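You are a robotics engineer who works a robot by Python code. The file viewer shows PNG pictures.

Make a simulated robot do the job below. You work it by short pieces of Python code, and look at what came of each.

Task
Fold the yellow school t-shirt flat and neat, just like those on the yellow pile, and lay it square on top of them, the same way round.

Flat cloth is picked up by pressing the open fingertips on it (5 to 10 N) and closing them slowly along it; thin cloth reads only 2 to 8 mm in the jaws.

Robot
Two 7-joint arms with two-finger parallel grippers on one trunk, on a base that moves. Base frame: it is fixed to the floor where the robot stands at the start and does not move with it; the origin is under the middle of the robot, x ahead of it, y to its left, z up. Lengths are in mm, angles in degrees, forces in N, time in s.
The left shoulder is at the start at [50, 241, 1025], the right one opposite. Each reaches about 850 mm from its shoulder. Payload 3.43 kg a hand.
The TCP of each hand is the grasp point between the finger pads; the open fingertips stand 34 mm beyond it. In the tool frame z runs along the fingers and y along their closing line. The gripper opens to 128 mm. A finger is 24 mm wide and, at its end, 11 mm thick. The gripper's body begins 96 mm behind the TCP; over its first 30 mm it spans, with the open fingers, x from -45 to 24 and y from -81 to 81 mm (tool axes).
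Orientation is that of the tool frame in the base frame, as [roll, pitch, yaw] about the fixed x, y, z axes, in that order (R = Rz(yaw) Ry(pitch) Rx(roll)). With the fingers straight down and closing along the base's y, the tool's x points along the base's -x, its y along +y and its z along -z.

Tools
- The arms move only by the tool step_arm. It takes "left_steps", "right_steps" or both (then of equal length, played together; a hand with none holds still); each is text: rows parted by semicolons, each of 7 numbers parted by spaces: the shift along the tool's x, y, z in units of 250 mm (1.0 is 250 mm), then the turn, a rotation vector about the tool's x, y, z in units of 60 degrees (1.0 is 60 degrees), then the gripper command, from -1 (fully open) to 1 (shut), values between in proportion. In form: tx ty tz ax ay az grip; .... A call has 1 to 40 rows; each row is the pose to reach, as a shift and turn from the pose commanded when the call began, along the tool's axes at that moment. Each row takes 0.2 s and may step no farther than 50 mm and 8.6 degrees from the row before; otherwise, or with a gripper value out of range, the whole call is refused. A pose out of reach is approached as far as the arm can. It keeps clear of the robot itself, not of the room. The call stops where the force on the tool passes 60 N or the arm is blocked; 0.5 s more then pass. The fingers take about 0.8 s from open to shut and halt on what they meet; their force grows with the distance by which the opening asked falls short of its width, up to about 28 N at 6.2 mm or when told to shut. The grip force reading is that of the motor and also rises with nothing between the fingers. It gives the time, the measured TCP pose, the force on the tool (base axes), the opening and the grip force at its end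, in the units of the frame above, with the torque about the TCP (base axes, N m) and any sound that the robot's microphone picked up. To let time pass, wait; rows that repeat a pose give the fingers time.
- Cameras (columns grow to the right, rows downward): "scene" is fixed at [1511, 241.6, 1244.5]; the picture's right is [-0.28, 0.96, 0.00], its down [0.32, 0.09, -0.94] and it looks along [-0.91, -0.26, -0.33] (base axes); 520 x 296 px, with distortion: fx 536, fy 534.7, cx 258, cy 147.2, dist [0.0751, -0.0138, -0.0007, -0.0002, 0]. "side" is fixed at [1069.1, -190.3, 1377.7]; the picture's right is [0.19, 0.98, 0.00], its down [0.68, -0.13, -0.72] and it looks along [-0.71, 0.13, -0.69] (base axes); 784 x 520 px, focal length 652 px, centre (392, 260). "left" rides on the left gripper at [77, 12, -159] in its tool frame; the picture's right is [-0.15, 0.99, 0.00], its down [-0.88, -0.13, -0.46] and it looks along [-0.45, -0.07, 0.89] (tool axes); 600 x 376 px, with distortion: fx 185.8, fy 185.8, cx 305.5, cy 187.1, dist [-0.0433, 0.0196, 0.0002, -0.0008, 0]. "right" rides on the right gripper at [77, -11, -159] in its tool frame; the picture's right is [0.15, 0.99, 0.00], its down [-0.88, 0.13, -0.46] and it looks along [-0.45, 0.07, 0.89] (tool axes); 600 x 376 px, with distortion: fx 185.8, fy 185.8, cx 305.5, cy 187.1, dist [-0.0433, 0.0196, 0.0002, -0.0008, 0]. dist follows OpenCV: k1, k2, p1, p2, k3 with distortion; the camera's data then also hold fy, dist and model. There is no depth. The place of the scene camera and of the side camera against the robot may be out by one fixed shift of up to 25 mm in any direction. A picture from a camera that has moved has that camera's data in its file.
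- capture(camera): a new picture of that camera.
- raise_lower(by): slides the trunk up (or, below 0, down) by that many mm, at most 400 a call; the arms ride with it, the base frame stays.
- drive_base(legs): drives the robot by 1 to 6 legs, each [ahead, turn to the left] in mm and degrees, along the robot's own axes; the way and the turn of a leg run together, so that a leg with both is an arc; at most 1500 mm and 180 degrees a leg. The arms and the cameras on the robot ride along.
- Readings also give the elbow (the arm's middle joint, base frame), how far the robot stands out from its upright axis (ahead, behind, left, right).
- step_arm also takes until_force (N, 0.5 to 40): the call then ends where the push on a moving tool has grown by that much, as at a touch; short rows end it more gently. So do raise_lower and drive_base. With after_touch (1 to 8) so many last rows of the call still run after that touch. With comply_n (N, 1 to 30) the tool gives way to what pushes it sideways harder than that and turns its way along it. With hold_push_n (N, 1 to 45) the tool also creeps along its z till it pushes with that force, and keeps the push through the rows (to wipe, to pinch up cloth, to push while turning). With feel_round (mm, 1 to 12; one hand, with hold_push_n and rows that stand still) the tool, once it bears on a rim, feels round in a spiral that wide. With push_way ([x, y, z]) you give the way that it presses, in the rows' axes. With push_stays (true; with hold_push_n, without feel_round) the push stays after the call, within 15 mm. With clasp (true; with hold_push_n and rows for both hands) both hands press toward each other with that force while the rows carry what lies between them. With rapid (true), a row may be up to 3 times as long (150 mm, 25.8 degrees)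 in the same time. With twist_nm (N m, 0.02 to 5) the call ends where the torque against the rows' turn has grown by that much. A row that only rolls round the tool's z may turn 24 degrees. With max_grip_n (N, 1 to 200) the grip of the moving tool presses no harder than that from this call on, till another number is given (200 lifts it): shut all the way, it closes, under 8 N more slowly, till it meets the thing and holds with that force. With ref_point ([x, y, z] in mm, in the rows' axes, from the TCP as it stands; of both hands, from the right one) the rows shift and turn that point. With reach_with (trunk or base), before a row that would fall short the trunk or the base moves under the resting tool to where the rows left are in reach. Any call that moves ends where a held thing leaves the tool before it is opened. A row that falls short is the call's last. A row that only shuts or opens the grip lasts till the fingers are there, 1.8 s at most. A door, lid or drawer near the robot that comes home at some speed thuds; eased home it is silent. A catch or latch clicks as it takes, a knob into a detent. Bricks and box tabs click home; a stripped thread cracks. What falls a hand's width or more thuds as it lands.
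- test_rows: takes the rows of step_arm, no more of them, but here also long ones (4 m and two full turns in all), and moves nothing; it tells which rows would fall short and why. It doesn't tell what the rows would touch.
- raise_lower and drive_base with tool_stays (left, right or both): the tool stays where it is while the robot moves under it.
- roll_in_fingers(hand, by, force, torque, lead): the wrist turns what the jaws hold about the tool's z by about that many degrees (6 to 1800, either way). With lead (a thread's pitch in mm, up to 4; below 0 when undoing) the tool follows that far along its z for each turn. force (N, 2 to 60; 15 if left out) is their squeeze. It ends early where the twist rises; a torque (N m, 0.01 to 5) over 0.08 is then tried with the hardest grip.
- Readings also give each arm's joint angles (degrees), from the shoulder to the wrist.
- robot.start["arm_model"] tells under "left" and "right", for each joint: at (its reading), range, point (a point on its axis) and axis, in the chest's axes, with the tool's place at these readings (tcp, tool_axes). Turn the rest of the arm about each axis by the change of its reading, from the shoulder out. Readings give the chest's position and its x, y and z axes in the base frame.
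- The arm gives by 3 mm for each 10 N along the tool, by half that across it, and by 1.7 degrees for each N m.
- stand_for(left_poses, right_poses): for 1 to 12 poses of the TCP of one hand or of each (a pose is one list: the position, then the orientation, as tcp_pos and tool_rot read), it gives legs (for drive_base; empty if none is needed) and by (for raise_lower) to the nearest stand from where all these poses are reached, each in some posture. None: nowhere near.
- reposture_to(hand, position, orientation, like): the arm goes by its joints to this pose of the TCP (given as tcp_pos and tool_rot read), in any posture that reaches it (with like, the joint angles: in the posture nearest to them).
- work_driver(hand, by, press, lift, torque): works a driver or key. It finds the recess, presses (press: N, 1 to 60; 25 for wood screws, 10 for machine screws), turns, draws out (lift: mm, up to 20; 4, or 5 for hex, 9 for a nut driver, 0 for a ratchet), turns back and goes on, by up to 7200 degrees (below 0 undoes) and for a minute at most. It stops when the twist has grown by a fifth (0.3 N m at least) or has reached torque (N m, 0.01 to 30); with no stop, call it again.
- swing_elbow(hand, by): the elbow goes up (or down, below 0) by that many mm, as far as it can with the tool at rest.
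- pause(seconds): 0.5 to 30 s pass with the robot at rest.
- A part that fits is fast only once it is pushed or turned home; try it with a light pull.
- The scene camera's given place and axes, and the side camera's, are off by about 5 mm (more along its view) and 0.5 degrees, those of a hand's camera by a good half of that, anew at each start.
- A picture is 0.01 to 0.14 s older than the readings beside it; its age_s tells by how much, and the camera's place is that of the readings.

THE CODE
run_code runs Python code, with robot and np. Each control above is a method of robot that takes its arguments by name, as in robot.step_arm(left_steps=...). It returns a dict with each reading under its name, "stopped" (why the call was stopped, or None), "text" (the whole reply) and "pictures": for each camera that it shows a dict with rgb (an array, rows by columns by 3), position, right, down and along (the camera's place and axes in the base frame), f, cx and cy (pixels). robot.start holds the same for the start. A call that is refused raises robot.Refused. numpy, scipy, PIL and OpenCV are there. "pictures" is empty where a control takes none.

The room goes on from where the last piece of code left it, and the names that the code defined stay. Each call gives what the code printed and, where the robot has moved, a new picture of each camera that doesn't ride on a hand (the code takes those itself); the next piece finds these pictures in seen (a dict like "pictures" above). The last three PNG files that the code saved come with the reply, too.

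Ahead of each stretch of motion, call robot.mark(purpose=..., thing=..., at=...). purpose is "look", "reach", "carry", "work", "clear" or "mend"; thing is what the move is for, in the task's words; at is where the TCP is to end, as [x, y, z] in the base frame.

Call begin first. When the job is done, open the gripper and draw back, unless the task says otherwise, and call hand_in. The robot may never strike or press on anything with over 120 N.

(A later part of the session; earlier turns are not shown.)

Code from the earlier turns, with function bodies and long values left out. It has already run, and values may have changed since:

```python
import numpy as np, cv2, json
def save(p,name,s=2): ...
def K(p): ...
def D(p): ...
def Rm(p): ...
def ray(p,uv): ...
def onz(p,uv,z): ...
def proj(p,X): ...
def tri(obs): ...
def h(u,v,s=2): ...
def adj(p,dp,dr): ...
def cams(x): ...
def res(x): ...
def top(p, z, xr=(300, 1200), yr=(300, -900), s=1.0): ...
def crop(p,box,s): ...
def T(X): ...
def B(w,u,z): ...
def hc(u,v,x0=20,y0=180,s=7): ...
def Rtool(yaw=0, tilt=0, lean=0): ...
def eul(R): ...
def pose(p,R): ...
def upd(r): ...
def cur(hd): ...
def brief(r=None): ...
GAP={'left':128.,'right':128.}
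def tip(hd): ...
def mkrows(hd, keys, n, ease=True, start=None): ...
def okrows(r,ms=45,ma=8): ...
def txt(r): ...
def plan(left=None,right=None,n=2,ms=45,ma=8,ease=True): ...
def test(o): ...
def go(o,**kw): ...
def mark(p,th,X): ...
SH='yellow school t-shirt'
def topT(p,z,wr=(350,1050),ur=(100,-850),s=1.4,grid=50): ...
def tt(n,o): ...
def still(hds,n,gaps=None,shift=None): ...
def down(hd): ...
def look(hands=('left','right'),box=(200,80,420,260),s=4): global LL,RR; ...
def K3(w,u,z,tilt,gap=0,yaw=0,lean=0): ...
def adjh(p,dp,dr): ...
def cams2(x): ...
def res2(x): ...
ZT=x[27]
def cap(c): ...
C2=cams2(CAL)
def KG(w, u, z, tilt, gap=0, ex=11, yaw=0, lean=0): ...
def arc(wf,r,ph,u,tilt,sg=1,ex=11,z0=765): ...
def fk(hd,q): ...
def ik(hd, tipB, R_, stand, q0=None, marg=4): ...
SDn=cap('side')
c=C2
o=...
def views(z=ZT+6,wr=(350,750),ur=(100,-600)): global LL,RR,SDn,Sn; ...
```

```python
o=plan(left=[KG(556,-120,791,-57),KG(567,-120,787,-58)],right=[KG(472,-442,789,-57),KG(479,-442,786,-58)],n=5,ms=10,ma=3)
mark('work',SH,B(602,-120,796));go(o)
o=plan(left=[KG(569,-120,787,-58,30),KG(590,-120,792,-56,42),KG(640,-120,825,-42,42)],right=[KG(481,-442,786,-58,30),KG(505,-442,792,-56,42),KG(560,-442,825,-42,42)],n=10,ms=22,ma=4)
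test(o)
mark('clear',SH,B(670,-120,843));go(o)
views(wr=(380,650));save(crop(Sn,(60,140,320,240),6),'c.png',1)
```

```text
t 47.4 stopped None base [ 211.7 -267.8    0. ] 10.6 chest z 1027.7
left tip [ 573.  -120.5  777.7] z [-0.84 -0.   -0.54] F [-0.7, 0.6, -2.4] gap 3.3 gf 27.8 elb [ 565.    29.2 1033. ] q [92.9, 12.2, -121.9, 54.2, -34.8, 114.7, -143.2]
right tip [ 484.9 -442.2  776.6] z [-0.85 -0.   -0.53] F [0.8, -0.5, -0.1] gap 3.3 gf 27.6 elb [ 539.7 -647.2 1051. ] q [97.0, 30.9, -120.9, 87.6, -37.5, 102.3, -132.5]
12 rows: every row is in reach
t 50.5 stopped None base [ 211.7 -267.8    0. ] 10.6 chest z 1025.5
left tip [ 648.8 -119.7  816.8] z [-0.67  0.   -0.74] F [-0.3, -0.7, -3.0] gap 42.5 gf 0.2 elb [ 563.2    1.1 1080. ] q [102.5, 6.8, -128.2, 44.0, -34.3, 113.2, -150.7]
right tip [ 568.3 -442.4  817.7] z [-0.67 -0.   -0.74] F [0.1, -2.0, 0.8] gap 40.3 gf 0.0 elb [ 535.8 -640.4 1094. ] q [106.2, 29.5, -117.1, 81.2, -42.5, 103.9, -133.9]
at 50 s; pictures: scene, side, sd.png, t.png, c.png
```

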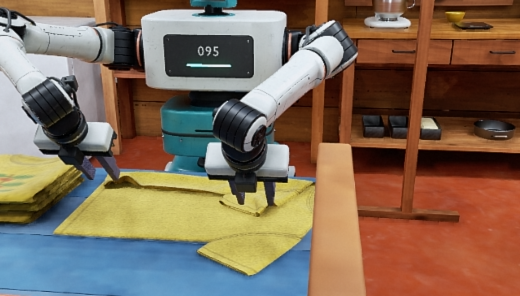

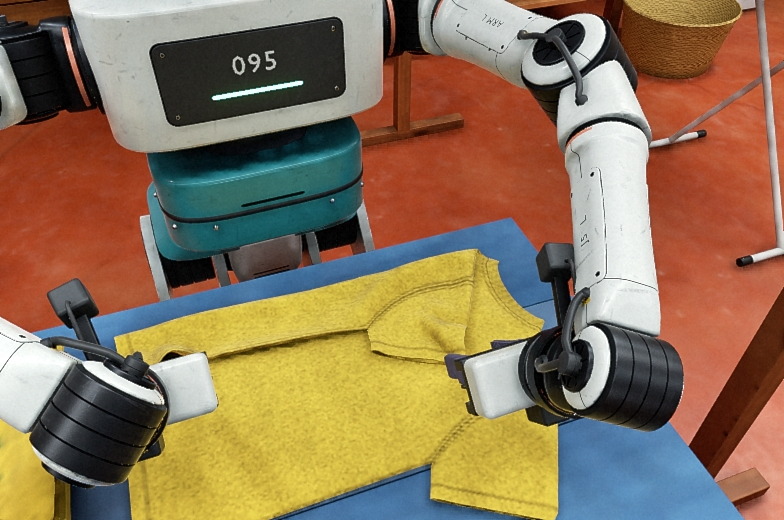

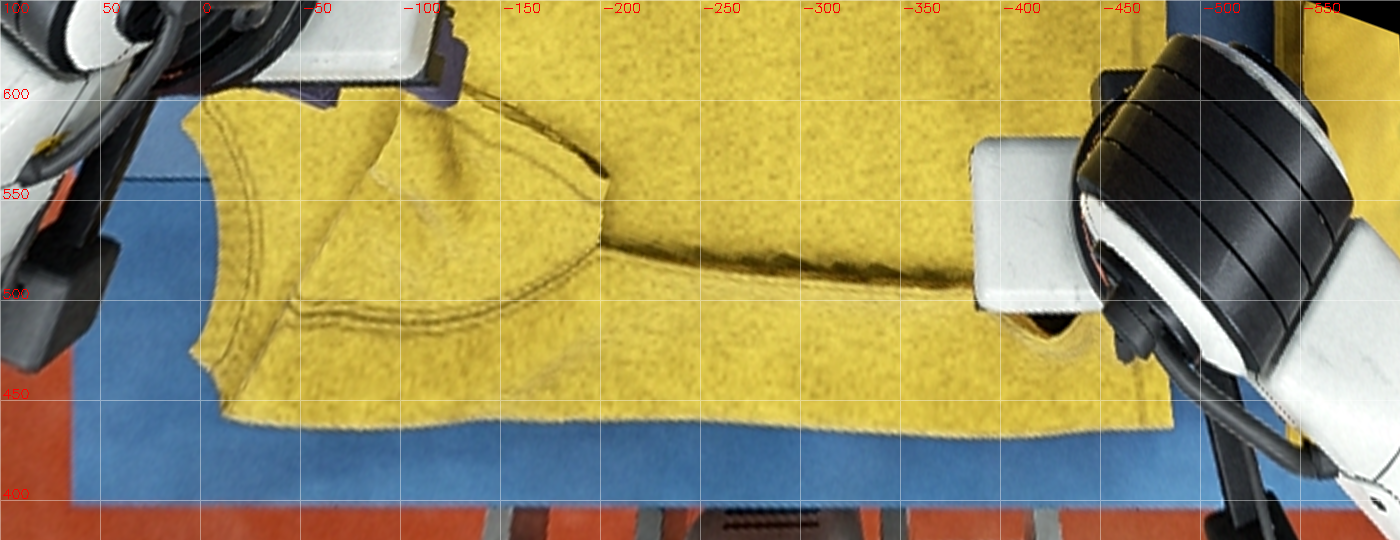

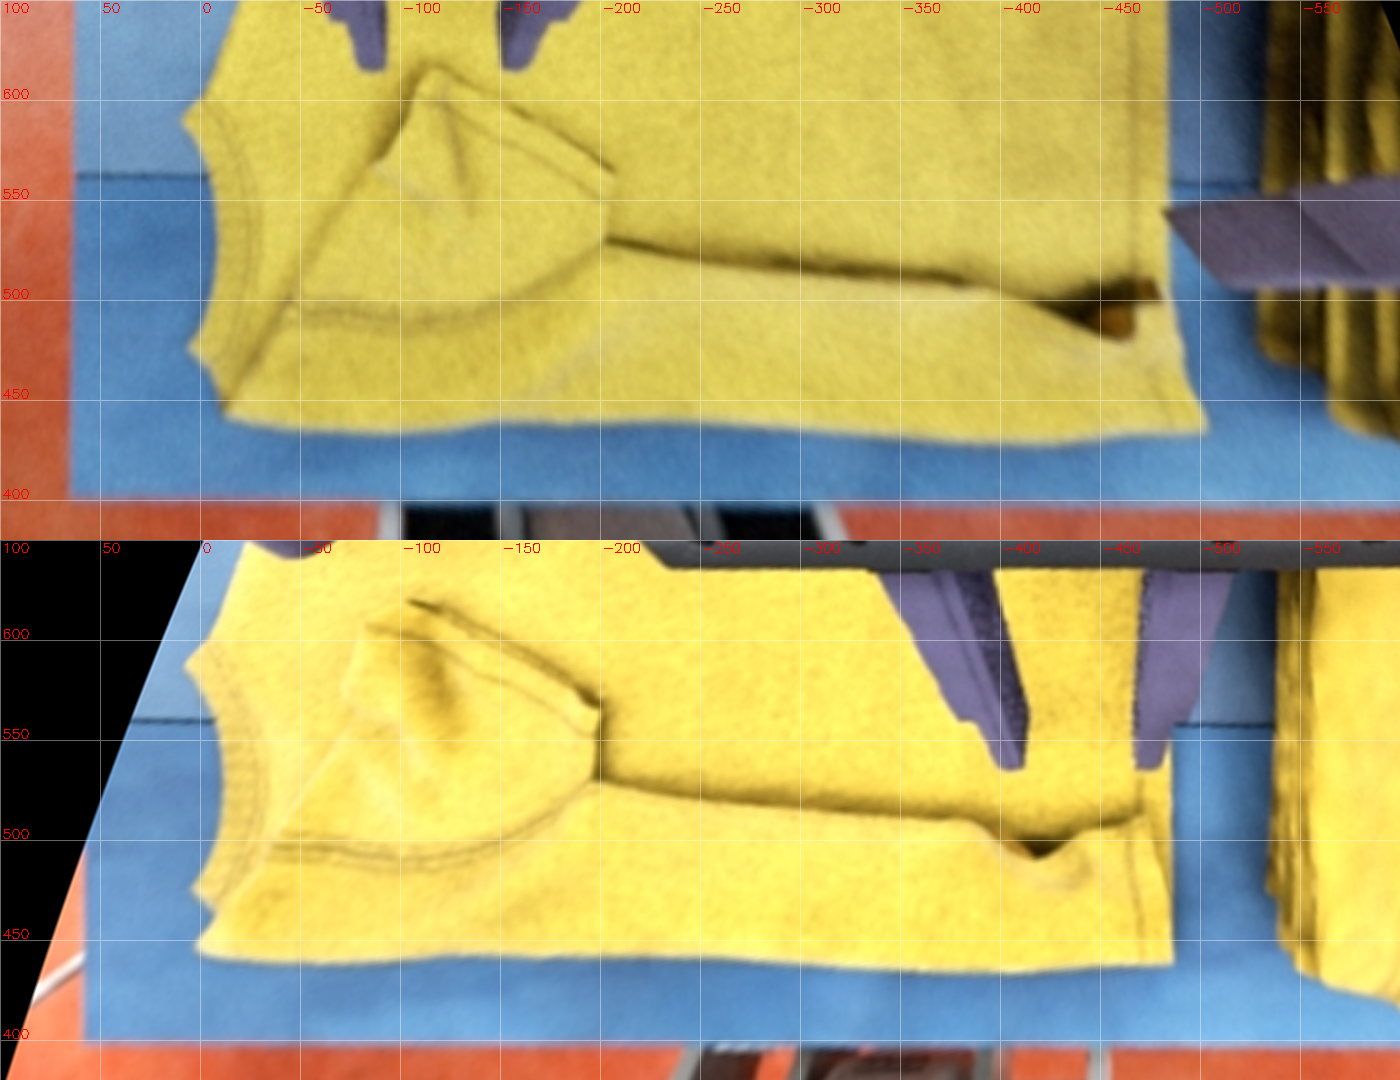

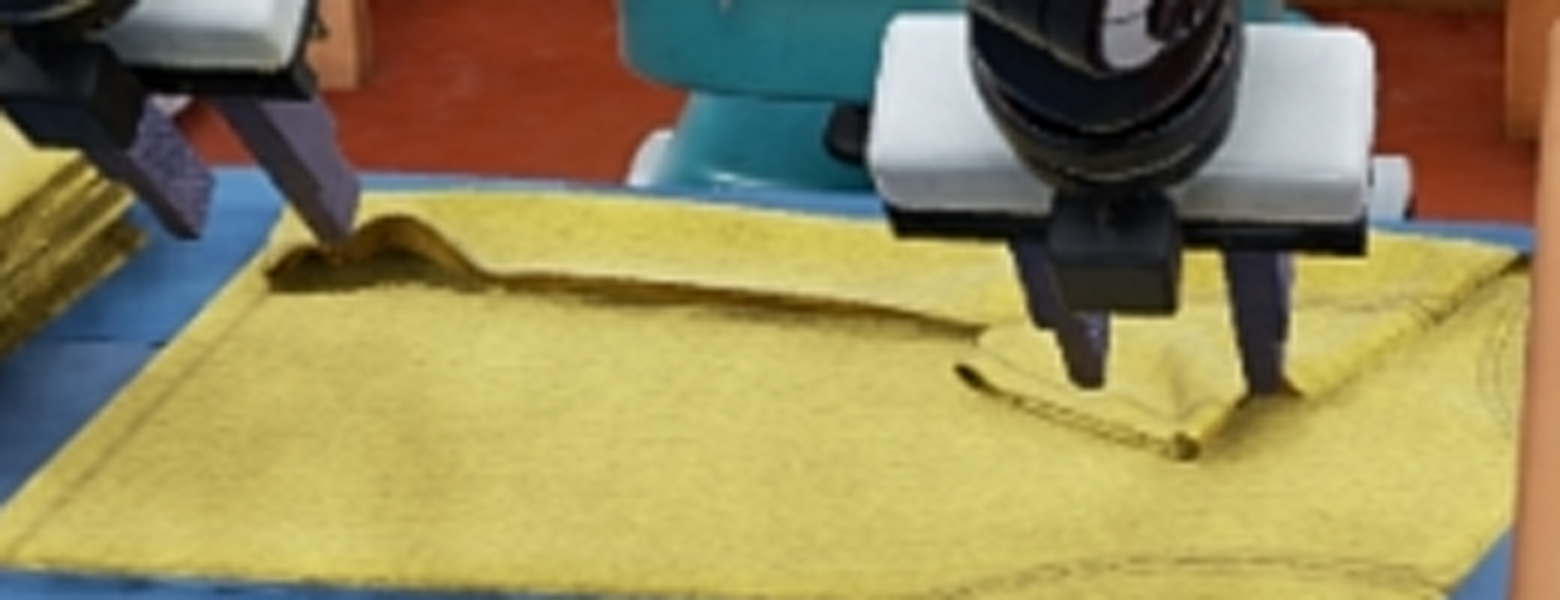

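```python
o=plan(left=[KG(740,-121,808,-24,42,ex=-11),KG(781,-121,772,-15,42,ex=-11)],right=[KG(660,-448,808,-32,38,ex=-11),KG(705,-452,772,-25,36,ex=-11)],ms=22,ma=4)
test(o)
mark('reach',SH,B(779,-121,800));go(o)
look(box=(180,60,440,260),s=3)
save(np.vstack([topT(LL,ZT+3,(620,850),(0,-600),2),topT(RR,ZT+3,(620,850),(0,-600),2)]),'t.png',1)
```

```text
11 rows: every row is in reach
t 53.2 stopped None base [ 211.7 -267.8    0. ] 10.6 chest z 1026.4
left tip [ 770.  -121.6  775.3] z [-0.26 -0.   -0.97] F [-1.2, -1.2, 1.1] gap 42.5 gf 0.1 elb [ 563.9   -7.1 1078. ] q [101.7, 5.4, -124.6, 38.5, -49.6, 93.2, -155.0]
right tip [ 695.2 -451.5  776.2] z [-0.43  0.01 -0.9 ] F [-0.4, -0.2, 0.2] gap 37.4 gf 0.0 elb [ 554.7 -601.  1080. ] q [102.1, 21.8, -116.6, 59.9, -54.7, 98.2, -146.8]
at 53 s; pictures: scene, side, h.png, t.png
```

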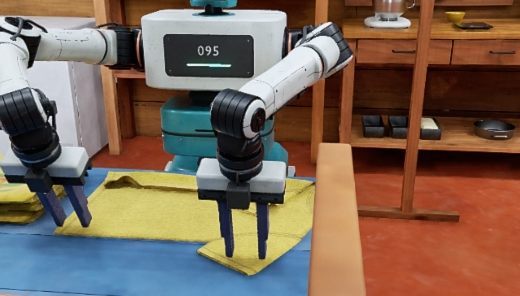

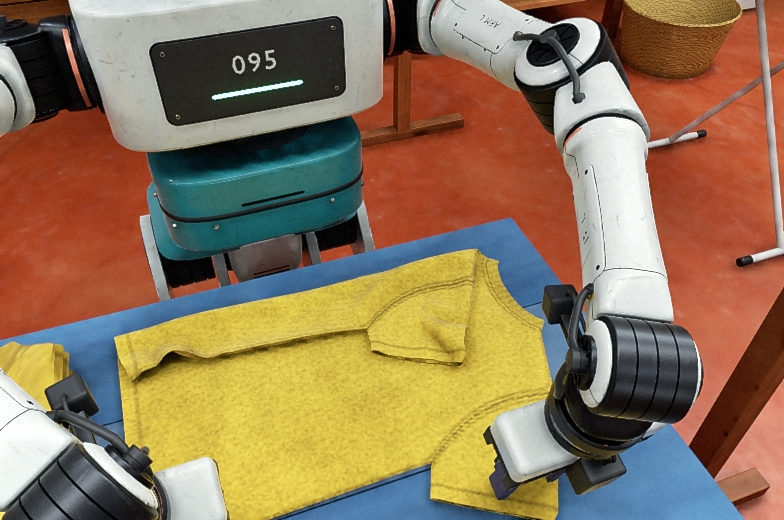

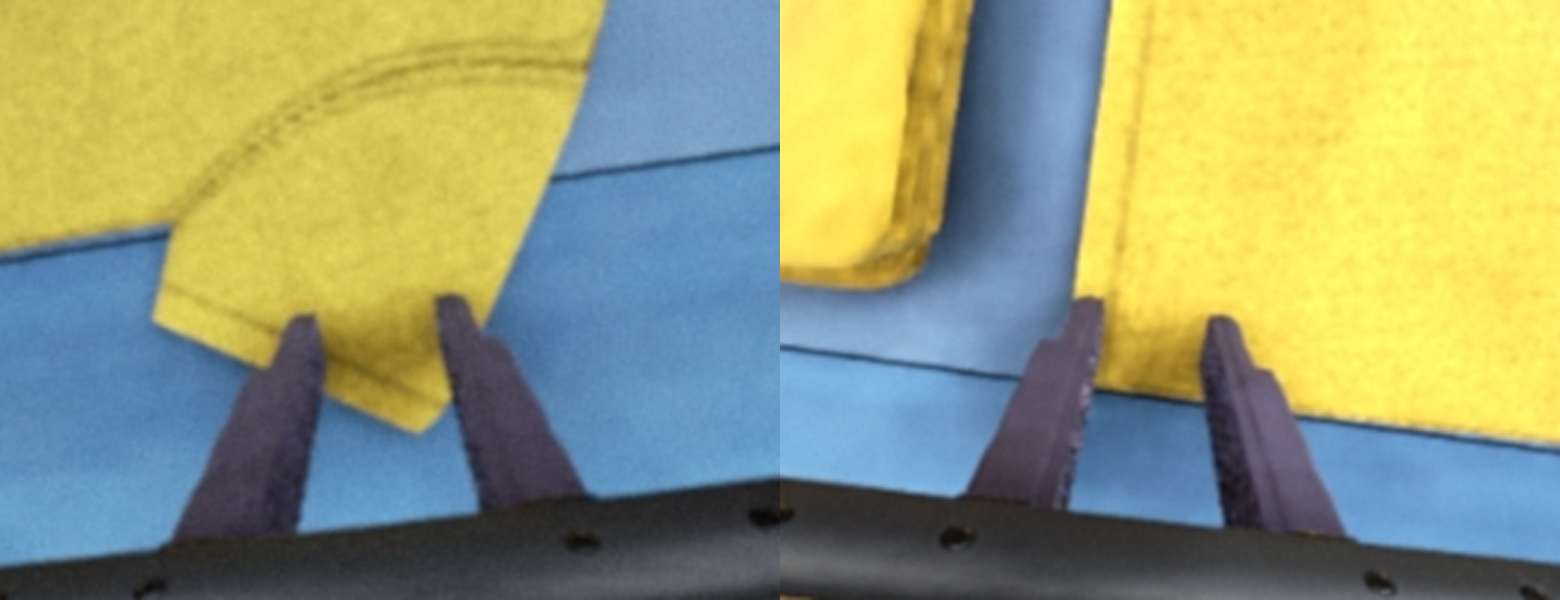

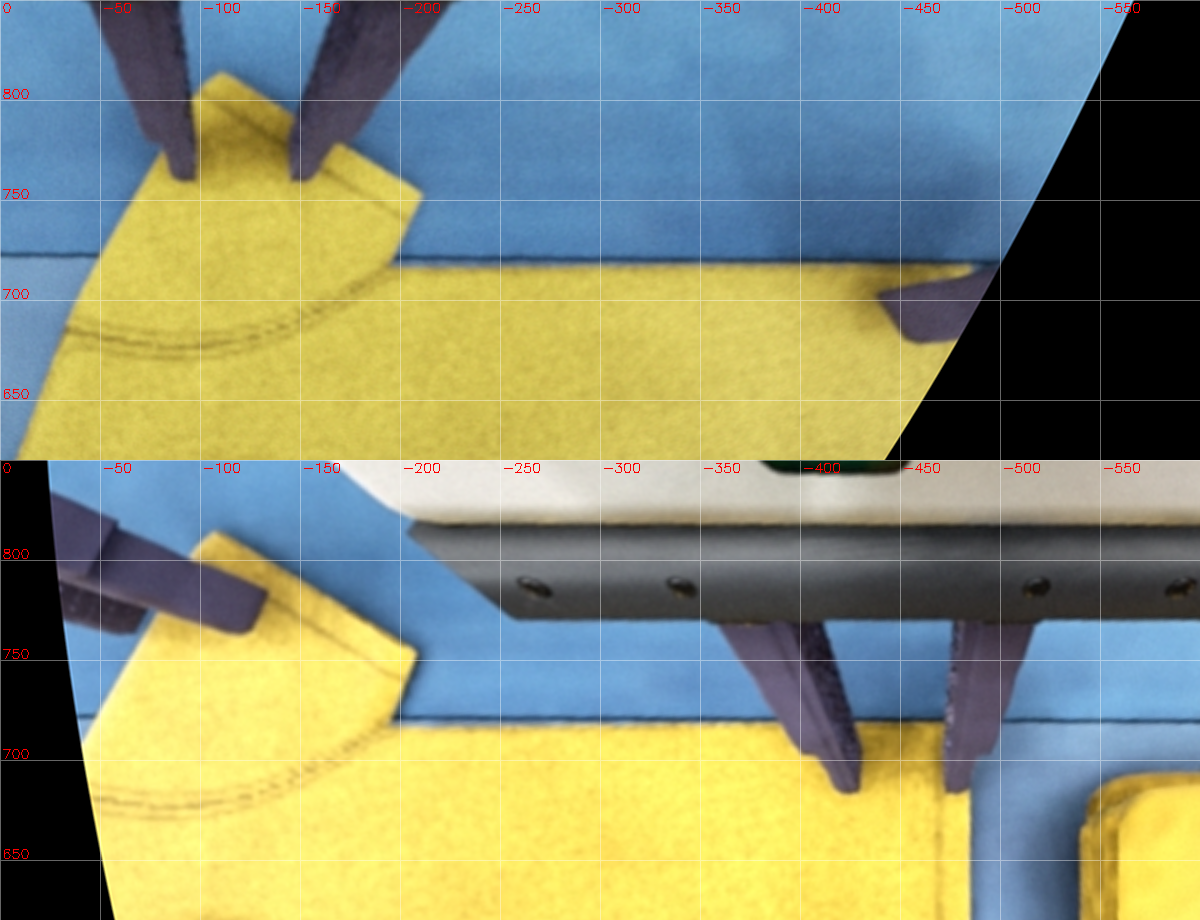

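```python
def pinch(hds=('left','right'),n0=10,force=7,step=5,shift=None,zmax=None):
    pw=np.mean([down(hd) for hd in hds],0);pw=[float(v) for v in pw/np.linalg.norm(pw)]
    go(still(hds,n0),hold_push_n=force,push_way=pw)
    if zmax is not None and any(tip(hd)[2]>z for hd,z in zip(hds,zmax)): print('not down yet');return
    n=int(np.ceil(max(GAP[hd] for hd in hds)/step));o={}
    for hd in hds:
        gs=[GAP[hd]]+list(np.linspace(GAP[hd],0,n+1)[1:])+[0]
        o.update(still([hd],len(gs),gs,shift))
    go(o,hold_push_n=force,push_way=pw)
mark('work',SH,B(779,-121,798))
pinch(zmax=(767.5,769))
look(box=(180,60,440,260),s=3)
```

```text
t 55.3 stopped None base [ 211.7 -267.8    0. ] 10.6 chest z 1026.5
left tip [ 771.  -121.8  765. ] z [-0.26 -0.   -0.97] F [-0.9, -1.1, 6.4] gap 41.4 gf 0.0 elb [ 565.5   -9.4 1072. ] q [100.4, 5.1, -124.6, 37.7, -50.1, 92.4, -155.3]
right tip [ 694.1 -451.4  767.3] z [-0.42  0.   -0.91] F [0.7, -0.5, 7.4] gap 35.1 gf 0.1 elb [ 555.6 -601.2 1074.9] q [101.2, 21.8, -116.6, 60.0, -55.3, 97.4, -146.7]
t 59.9 stopped None base [ 211.7 -267.8    0. ] 10.6 chest z 1026.5
left tip [ 771.4 -122.3  764.9] z [-0.26 -0.   -0.97] F [-0.7, -0.5, 7.2] gap 3.3 gf 28.3 elb [ 566.1  -11.6 1070. ] q [100.1, 4.7, -124.4, 36.9, -50.3, 92.8, -155.5]
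right tip [ 694.2 -451.1  767.3] z [-0.42 -0.   -0.91] F [0.6, -0.6, 7.7] gap 2.6 gf 28.3 elb [ 555.6 -601.2 1074.9] q [101.3, 21.8, -116.6, 60.4, -55.5, 97.2, -146.4]
at 60 s; pictures: scene, side, h.png
```

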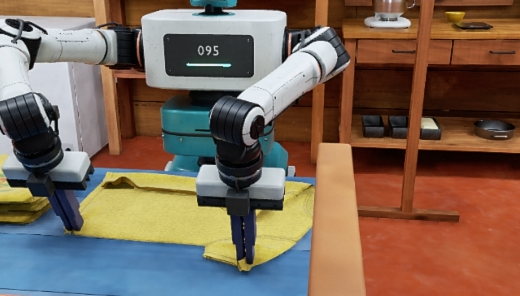

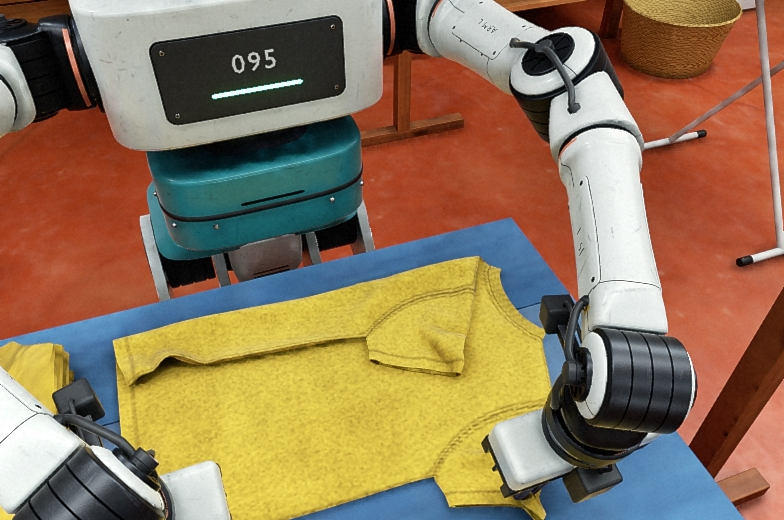

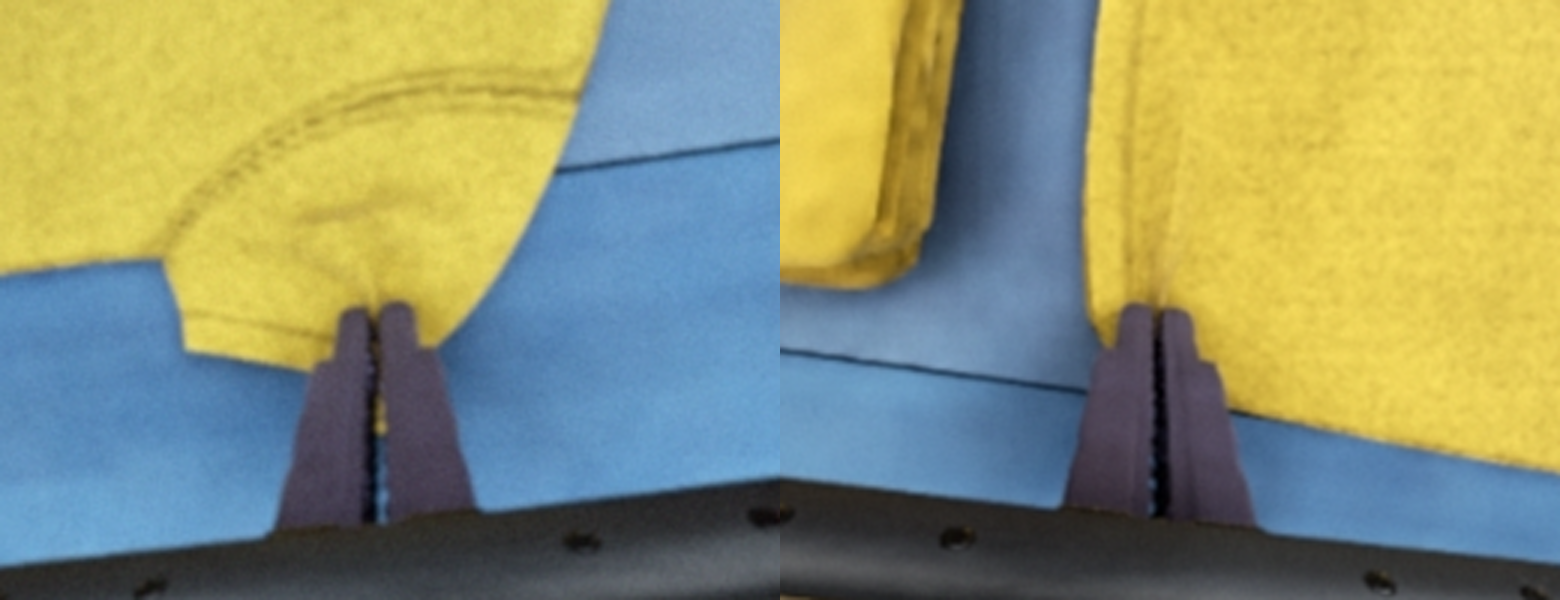

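```python
views(z=ZT+4,wr=(380,830))
```

```text
at 60 s; pictures: sd.png, t.png
```

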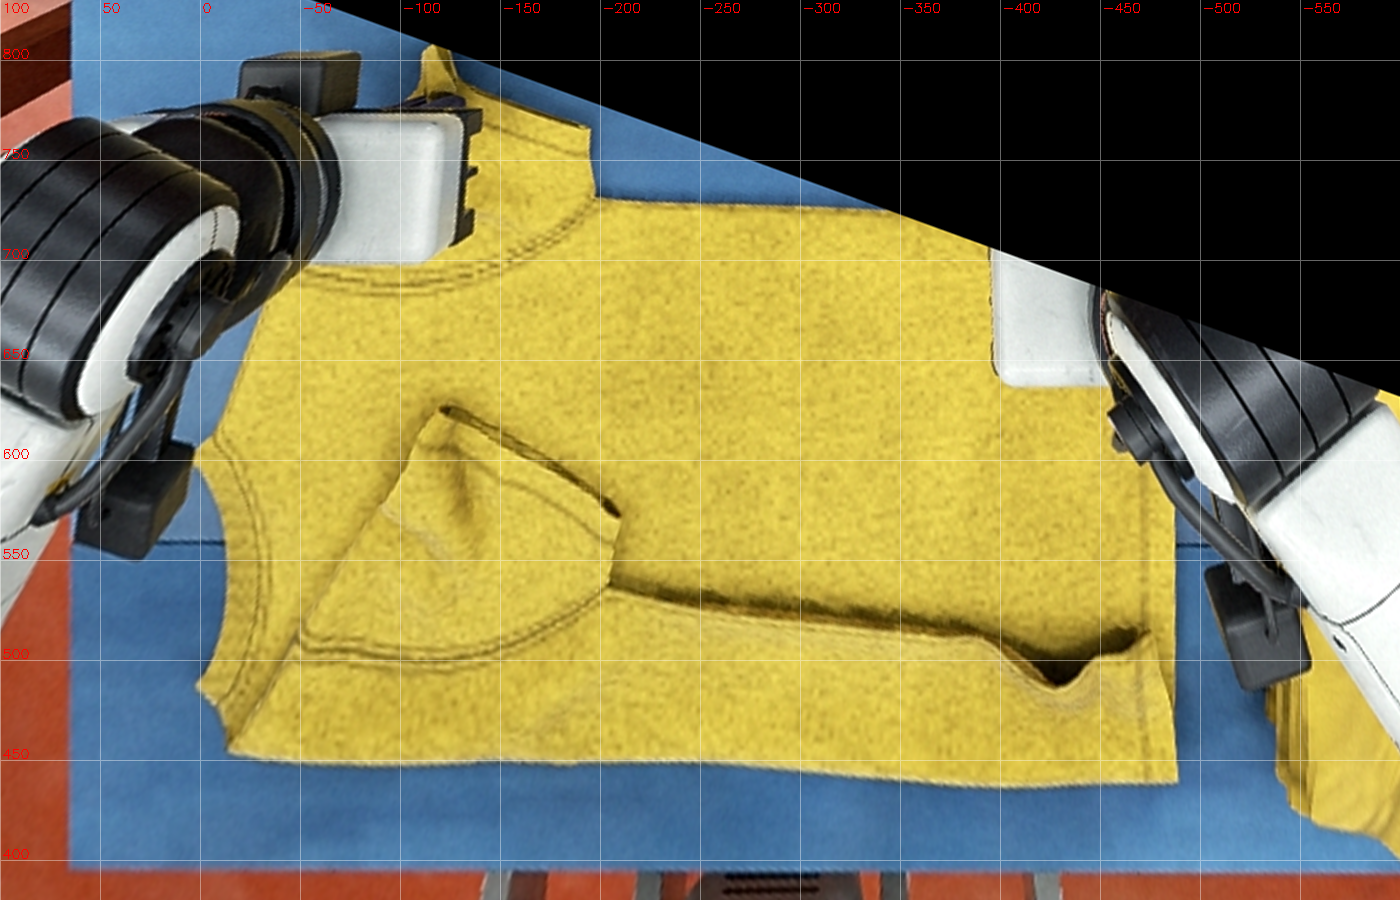

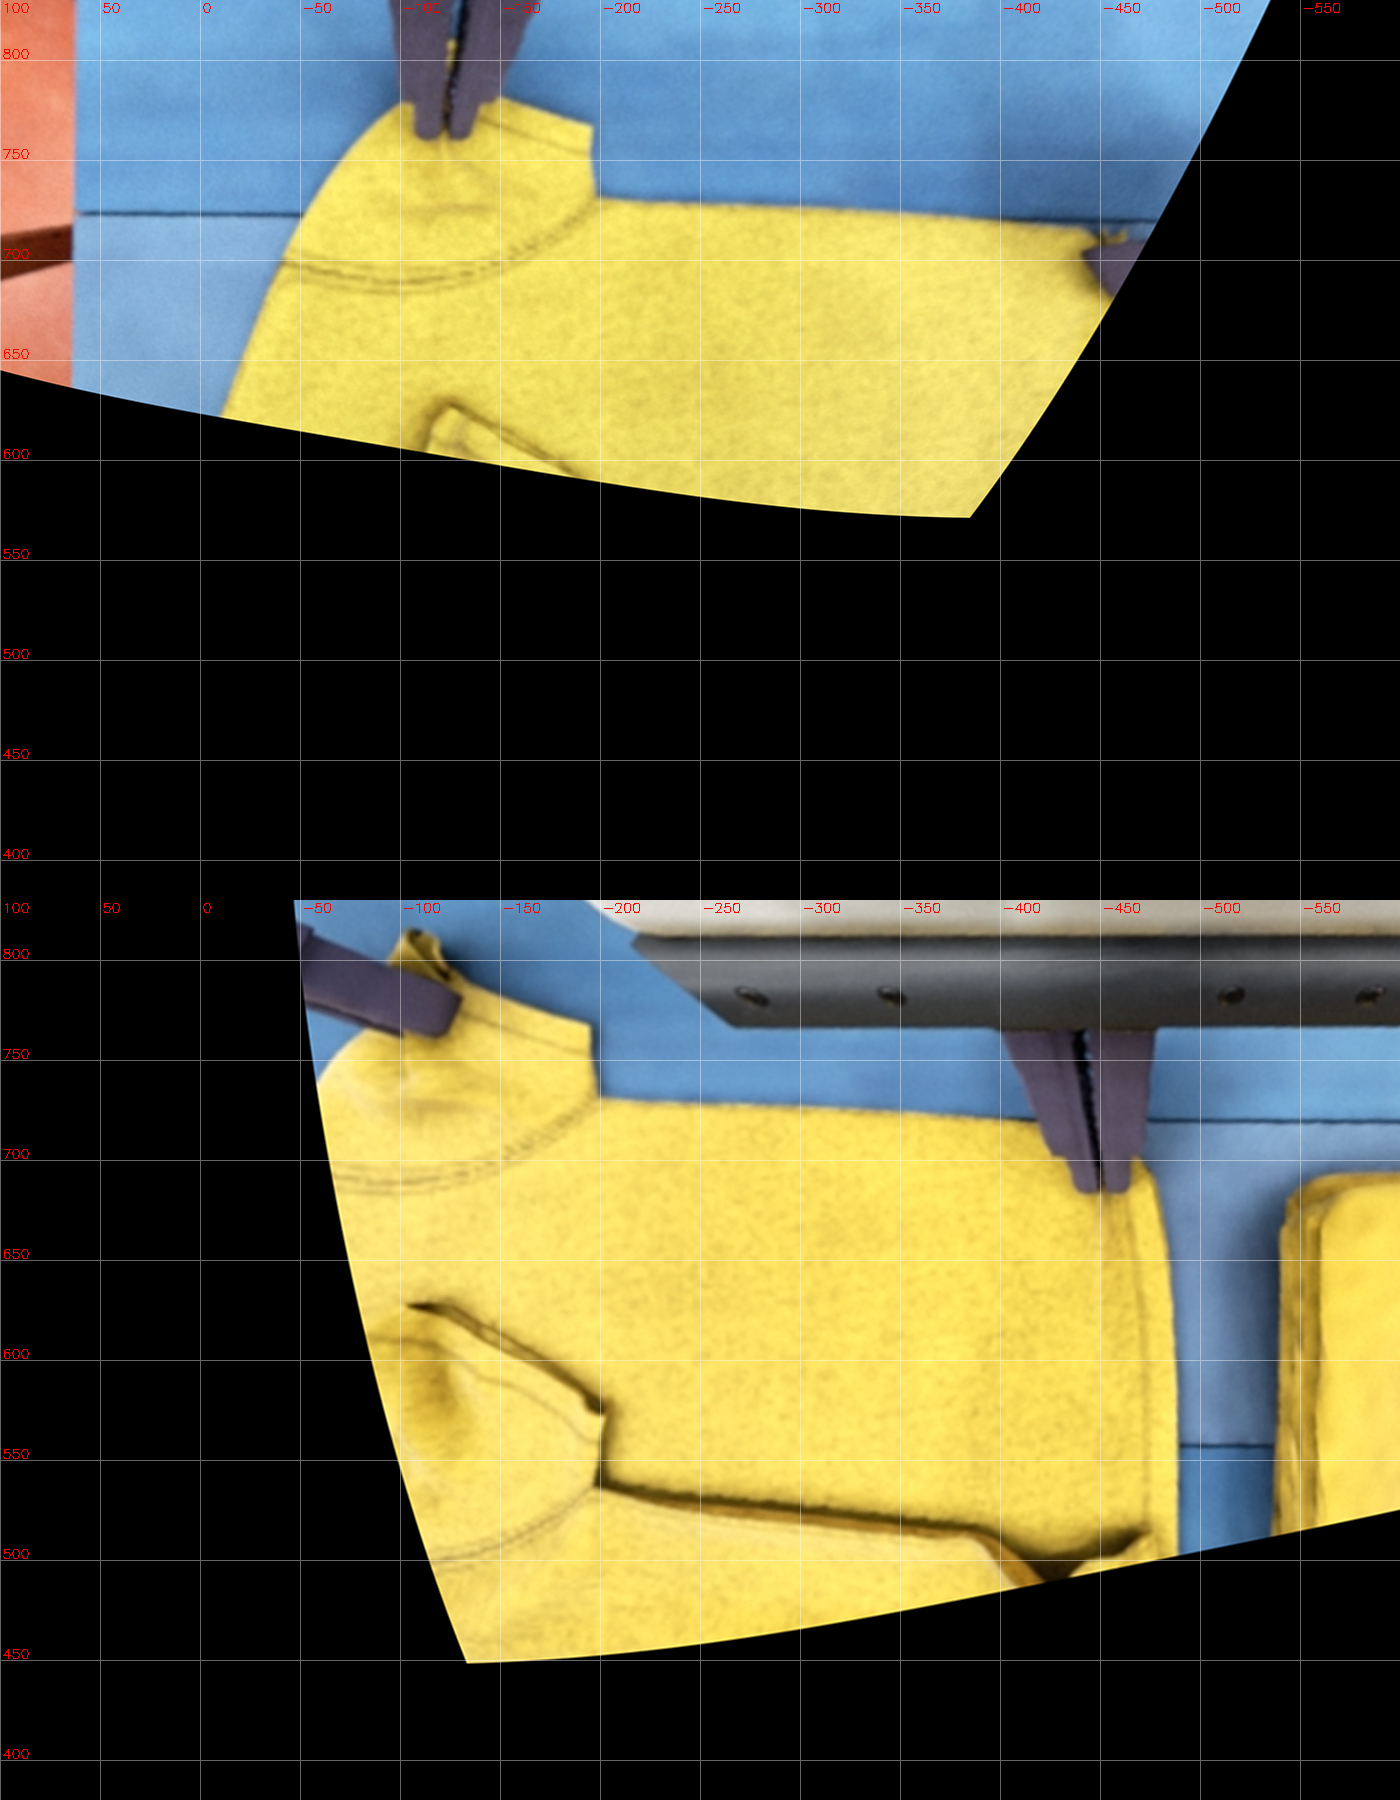

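```python
def KF(w,u,z,t,g=0): return KG(w,u,z,t,g,ex=-11)
o=plan(left=[KF(768,-122,810,-9),KF(735,-122,852,-1),KF(695,-122,876,8),KF(652,-122,883,16)],
       right=[KF(699,-450,787,-16),KF(685,-449,805,-6),KF(666,-448,815,6),KF(646,-448,818,18)],ms=22,ma=4.5)
test(o)
mark('work',SH,B(632,-122,912));go(o)
look(box=(130,40,470,260),s=2.5)
```

```text
14 rows: every row is in reach
t 63.2 stopped None base [ 211.7 -267.8    0. ] 10.6 chest z 1025.2
left tip [ 642.2 -120.8  875.5] z [ 0.27 -0.   -0.96] F [-0.3, -3.2, 0.4] gap 3.3 gf 27.1 elb [ 443.   140.4 1213. ] q [137.5, 34.6, -121.9, 118.9, -71.7, 67.5, -107.4]
right tip [ 635.7 -448.2  811.4] z [ 0.3   0.   -0.95] F [1.4, -0.9, -1.8] gap 2.6 gf 28.0 elb [ 453.1 -720.6 1146. ] q [125.6, 47.6, -120.2, 129.0, -90.9, 69.7, -101.0]
at 63 s; pictures: scene, side, h.png
```

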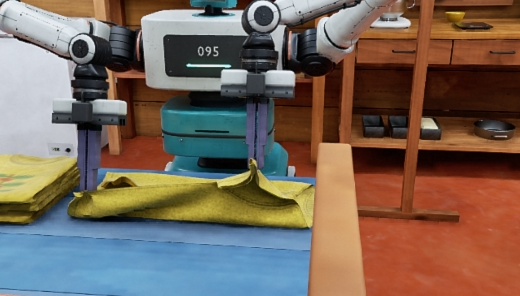

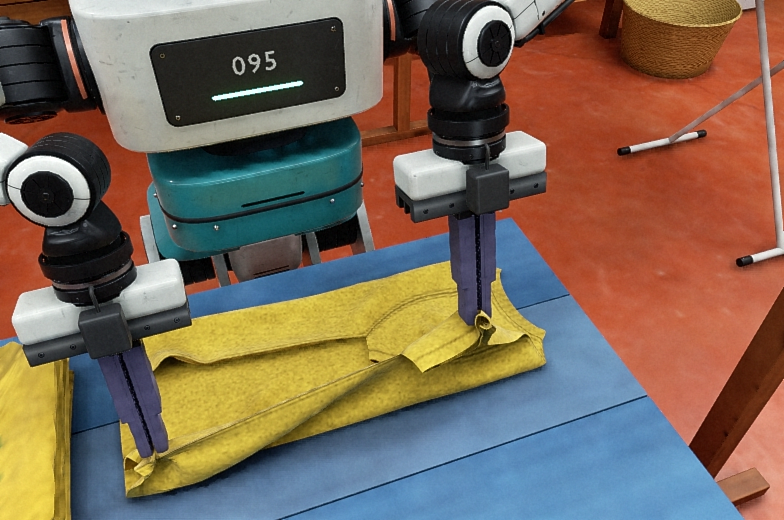

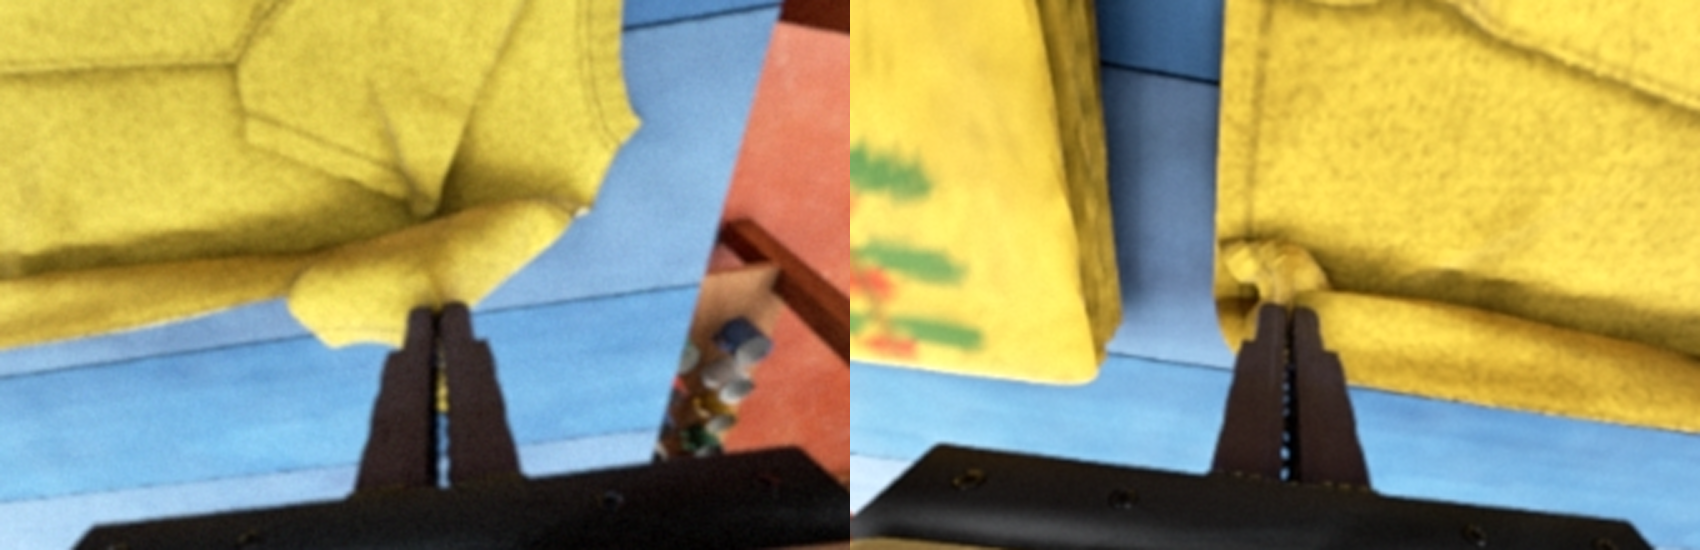

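```python
for hd,k in [('left',KF(524,-122,791,52)),('right',KF(588,-450,786,55)),('left',KF(652,-122,883,16))]:
    print(ik(hd,k[0],k[1],(52,-270,0.9,1025)))
mark('work',SH,cur('left')[0])
r=robot.drive_base(legs=[[-160,0]],tool_stays='both');brief(r)
o=plan(left=[KF(619,-122,874,25),KF(584,-122,850,35),KF(560,-122,822,44),KF(545,-122,799,50)],
       right=[KF(628,-448,815,28),KF(615,-448,807,38),KF(607,-449,799,47),KF(602,-450,793,53)],ms=20,ma=4)
test(o)
```

```text
(np.float64(6.0), array([ 113.,   29., -131.,  140., -149.,   81.,  -54.]), array([ 357.,  115., 1120.]))
(np.float64(0.0), array([ 107.,   44., -131.,  133., -160.,   73.,  -66.]), array([ 337., -709., 1082.]))
(np.float64(0.0), array([ 123.,   23., -120.,   80.,  -69.,   70., -131.]), array([ 347.,   80., 1176.]))
t 67.3 stopped None base [  48.4 -267.8    0. ] 10.2 chest z 1025.7
left tip [ 642.  -122.2  875.5] z [ 0.27 -0.   -0.96] F [-0.7, -3.1, 1.0] gap 3.3 gf 27.6 elb [ 349.7   81.2 1174. ] q [122.4, 22.9, -120.4, 80.5, -69.8, 69.8, -130.8]
right tip [ 634.4 -449.   810.9] z [ 0.31  0.   -0.95] F [-0.6, 0.1, -0.8] gap 2.6 gf 27.8 elb [ 350.9 -665.6 1128. ] q [114.6, 34.3, -117.6, 91.7, -84.7, 66.2, -124.5]
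14 rows: every row is in reach
at 68 s; pictures: scene, side
```

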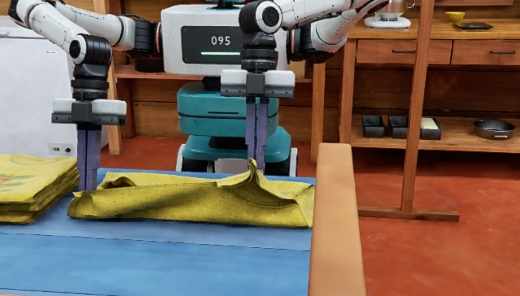

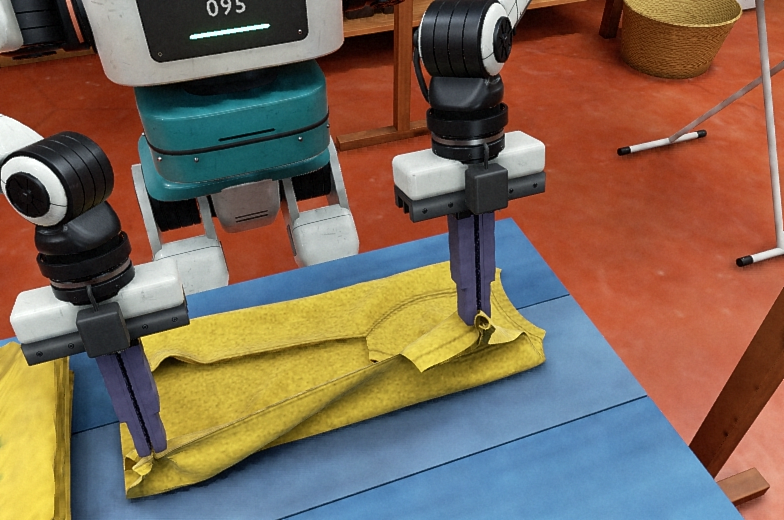

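```python
mark('work',SH,B(516,-122,812));go(o)
SDn=cap('side');Sn=cap('scene');save(topT(SDn,ZT+6,(380,750),(100,-600),2),'sd.png',1);save(topT(Sn,ZT+3,(380,750),(100,-600),2),'s.png',1);save(crop(Sn,(40,140,320,250),6),'c.png',1)
```

```text
t 70.7 stopped None base [  48.3 -267.8    0. ] 10.2 chest z 1025.0
left tip [ 538.  -122.5  790.8] z [ 0.76 -0.   -0.64] F [-0.4, -3.3, 1.3] gap 3.3 gf 28.2 elb [ 346.4  127.5 1132. ] q [115.9, 31.8, -130.8, 137.3, -145.5, 74.5, -58.9]
right tip [ 595.3 -449.4  784.2] z [ 0.8  0.  -0.6] F [-0.2, -0.1, -2.0] gap 2.6 gf 27.9 elb [ 328.  -716.5 1076. ] q [105.9, 45.7, -125.4, 130.3, -154.8, 70.0, -72.7]
at 71 s; pictures: scene, side, sd.png, s.png, c.png
```

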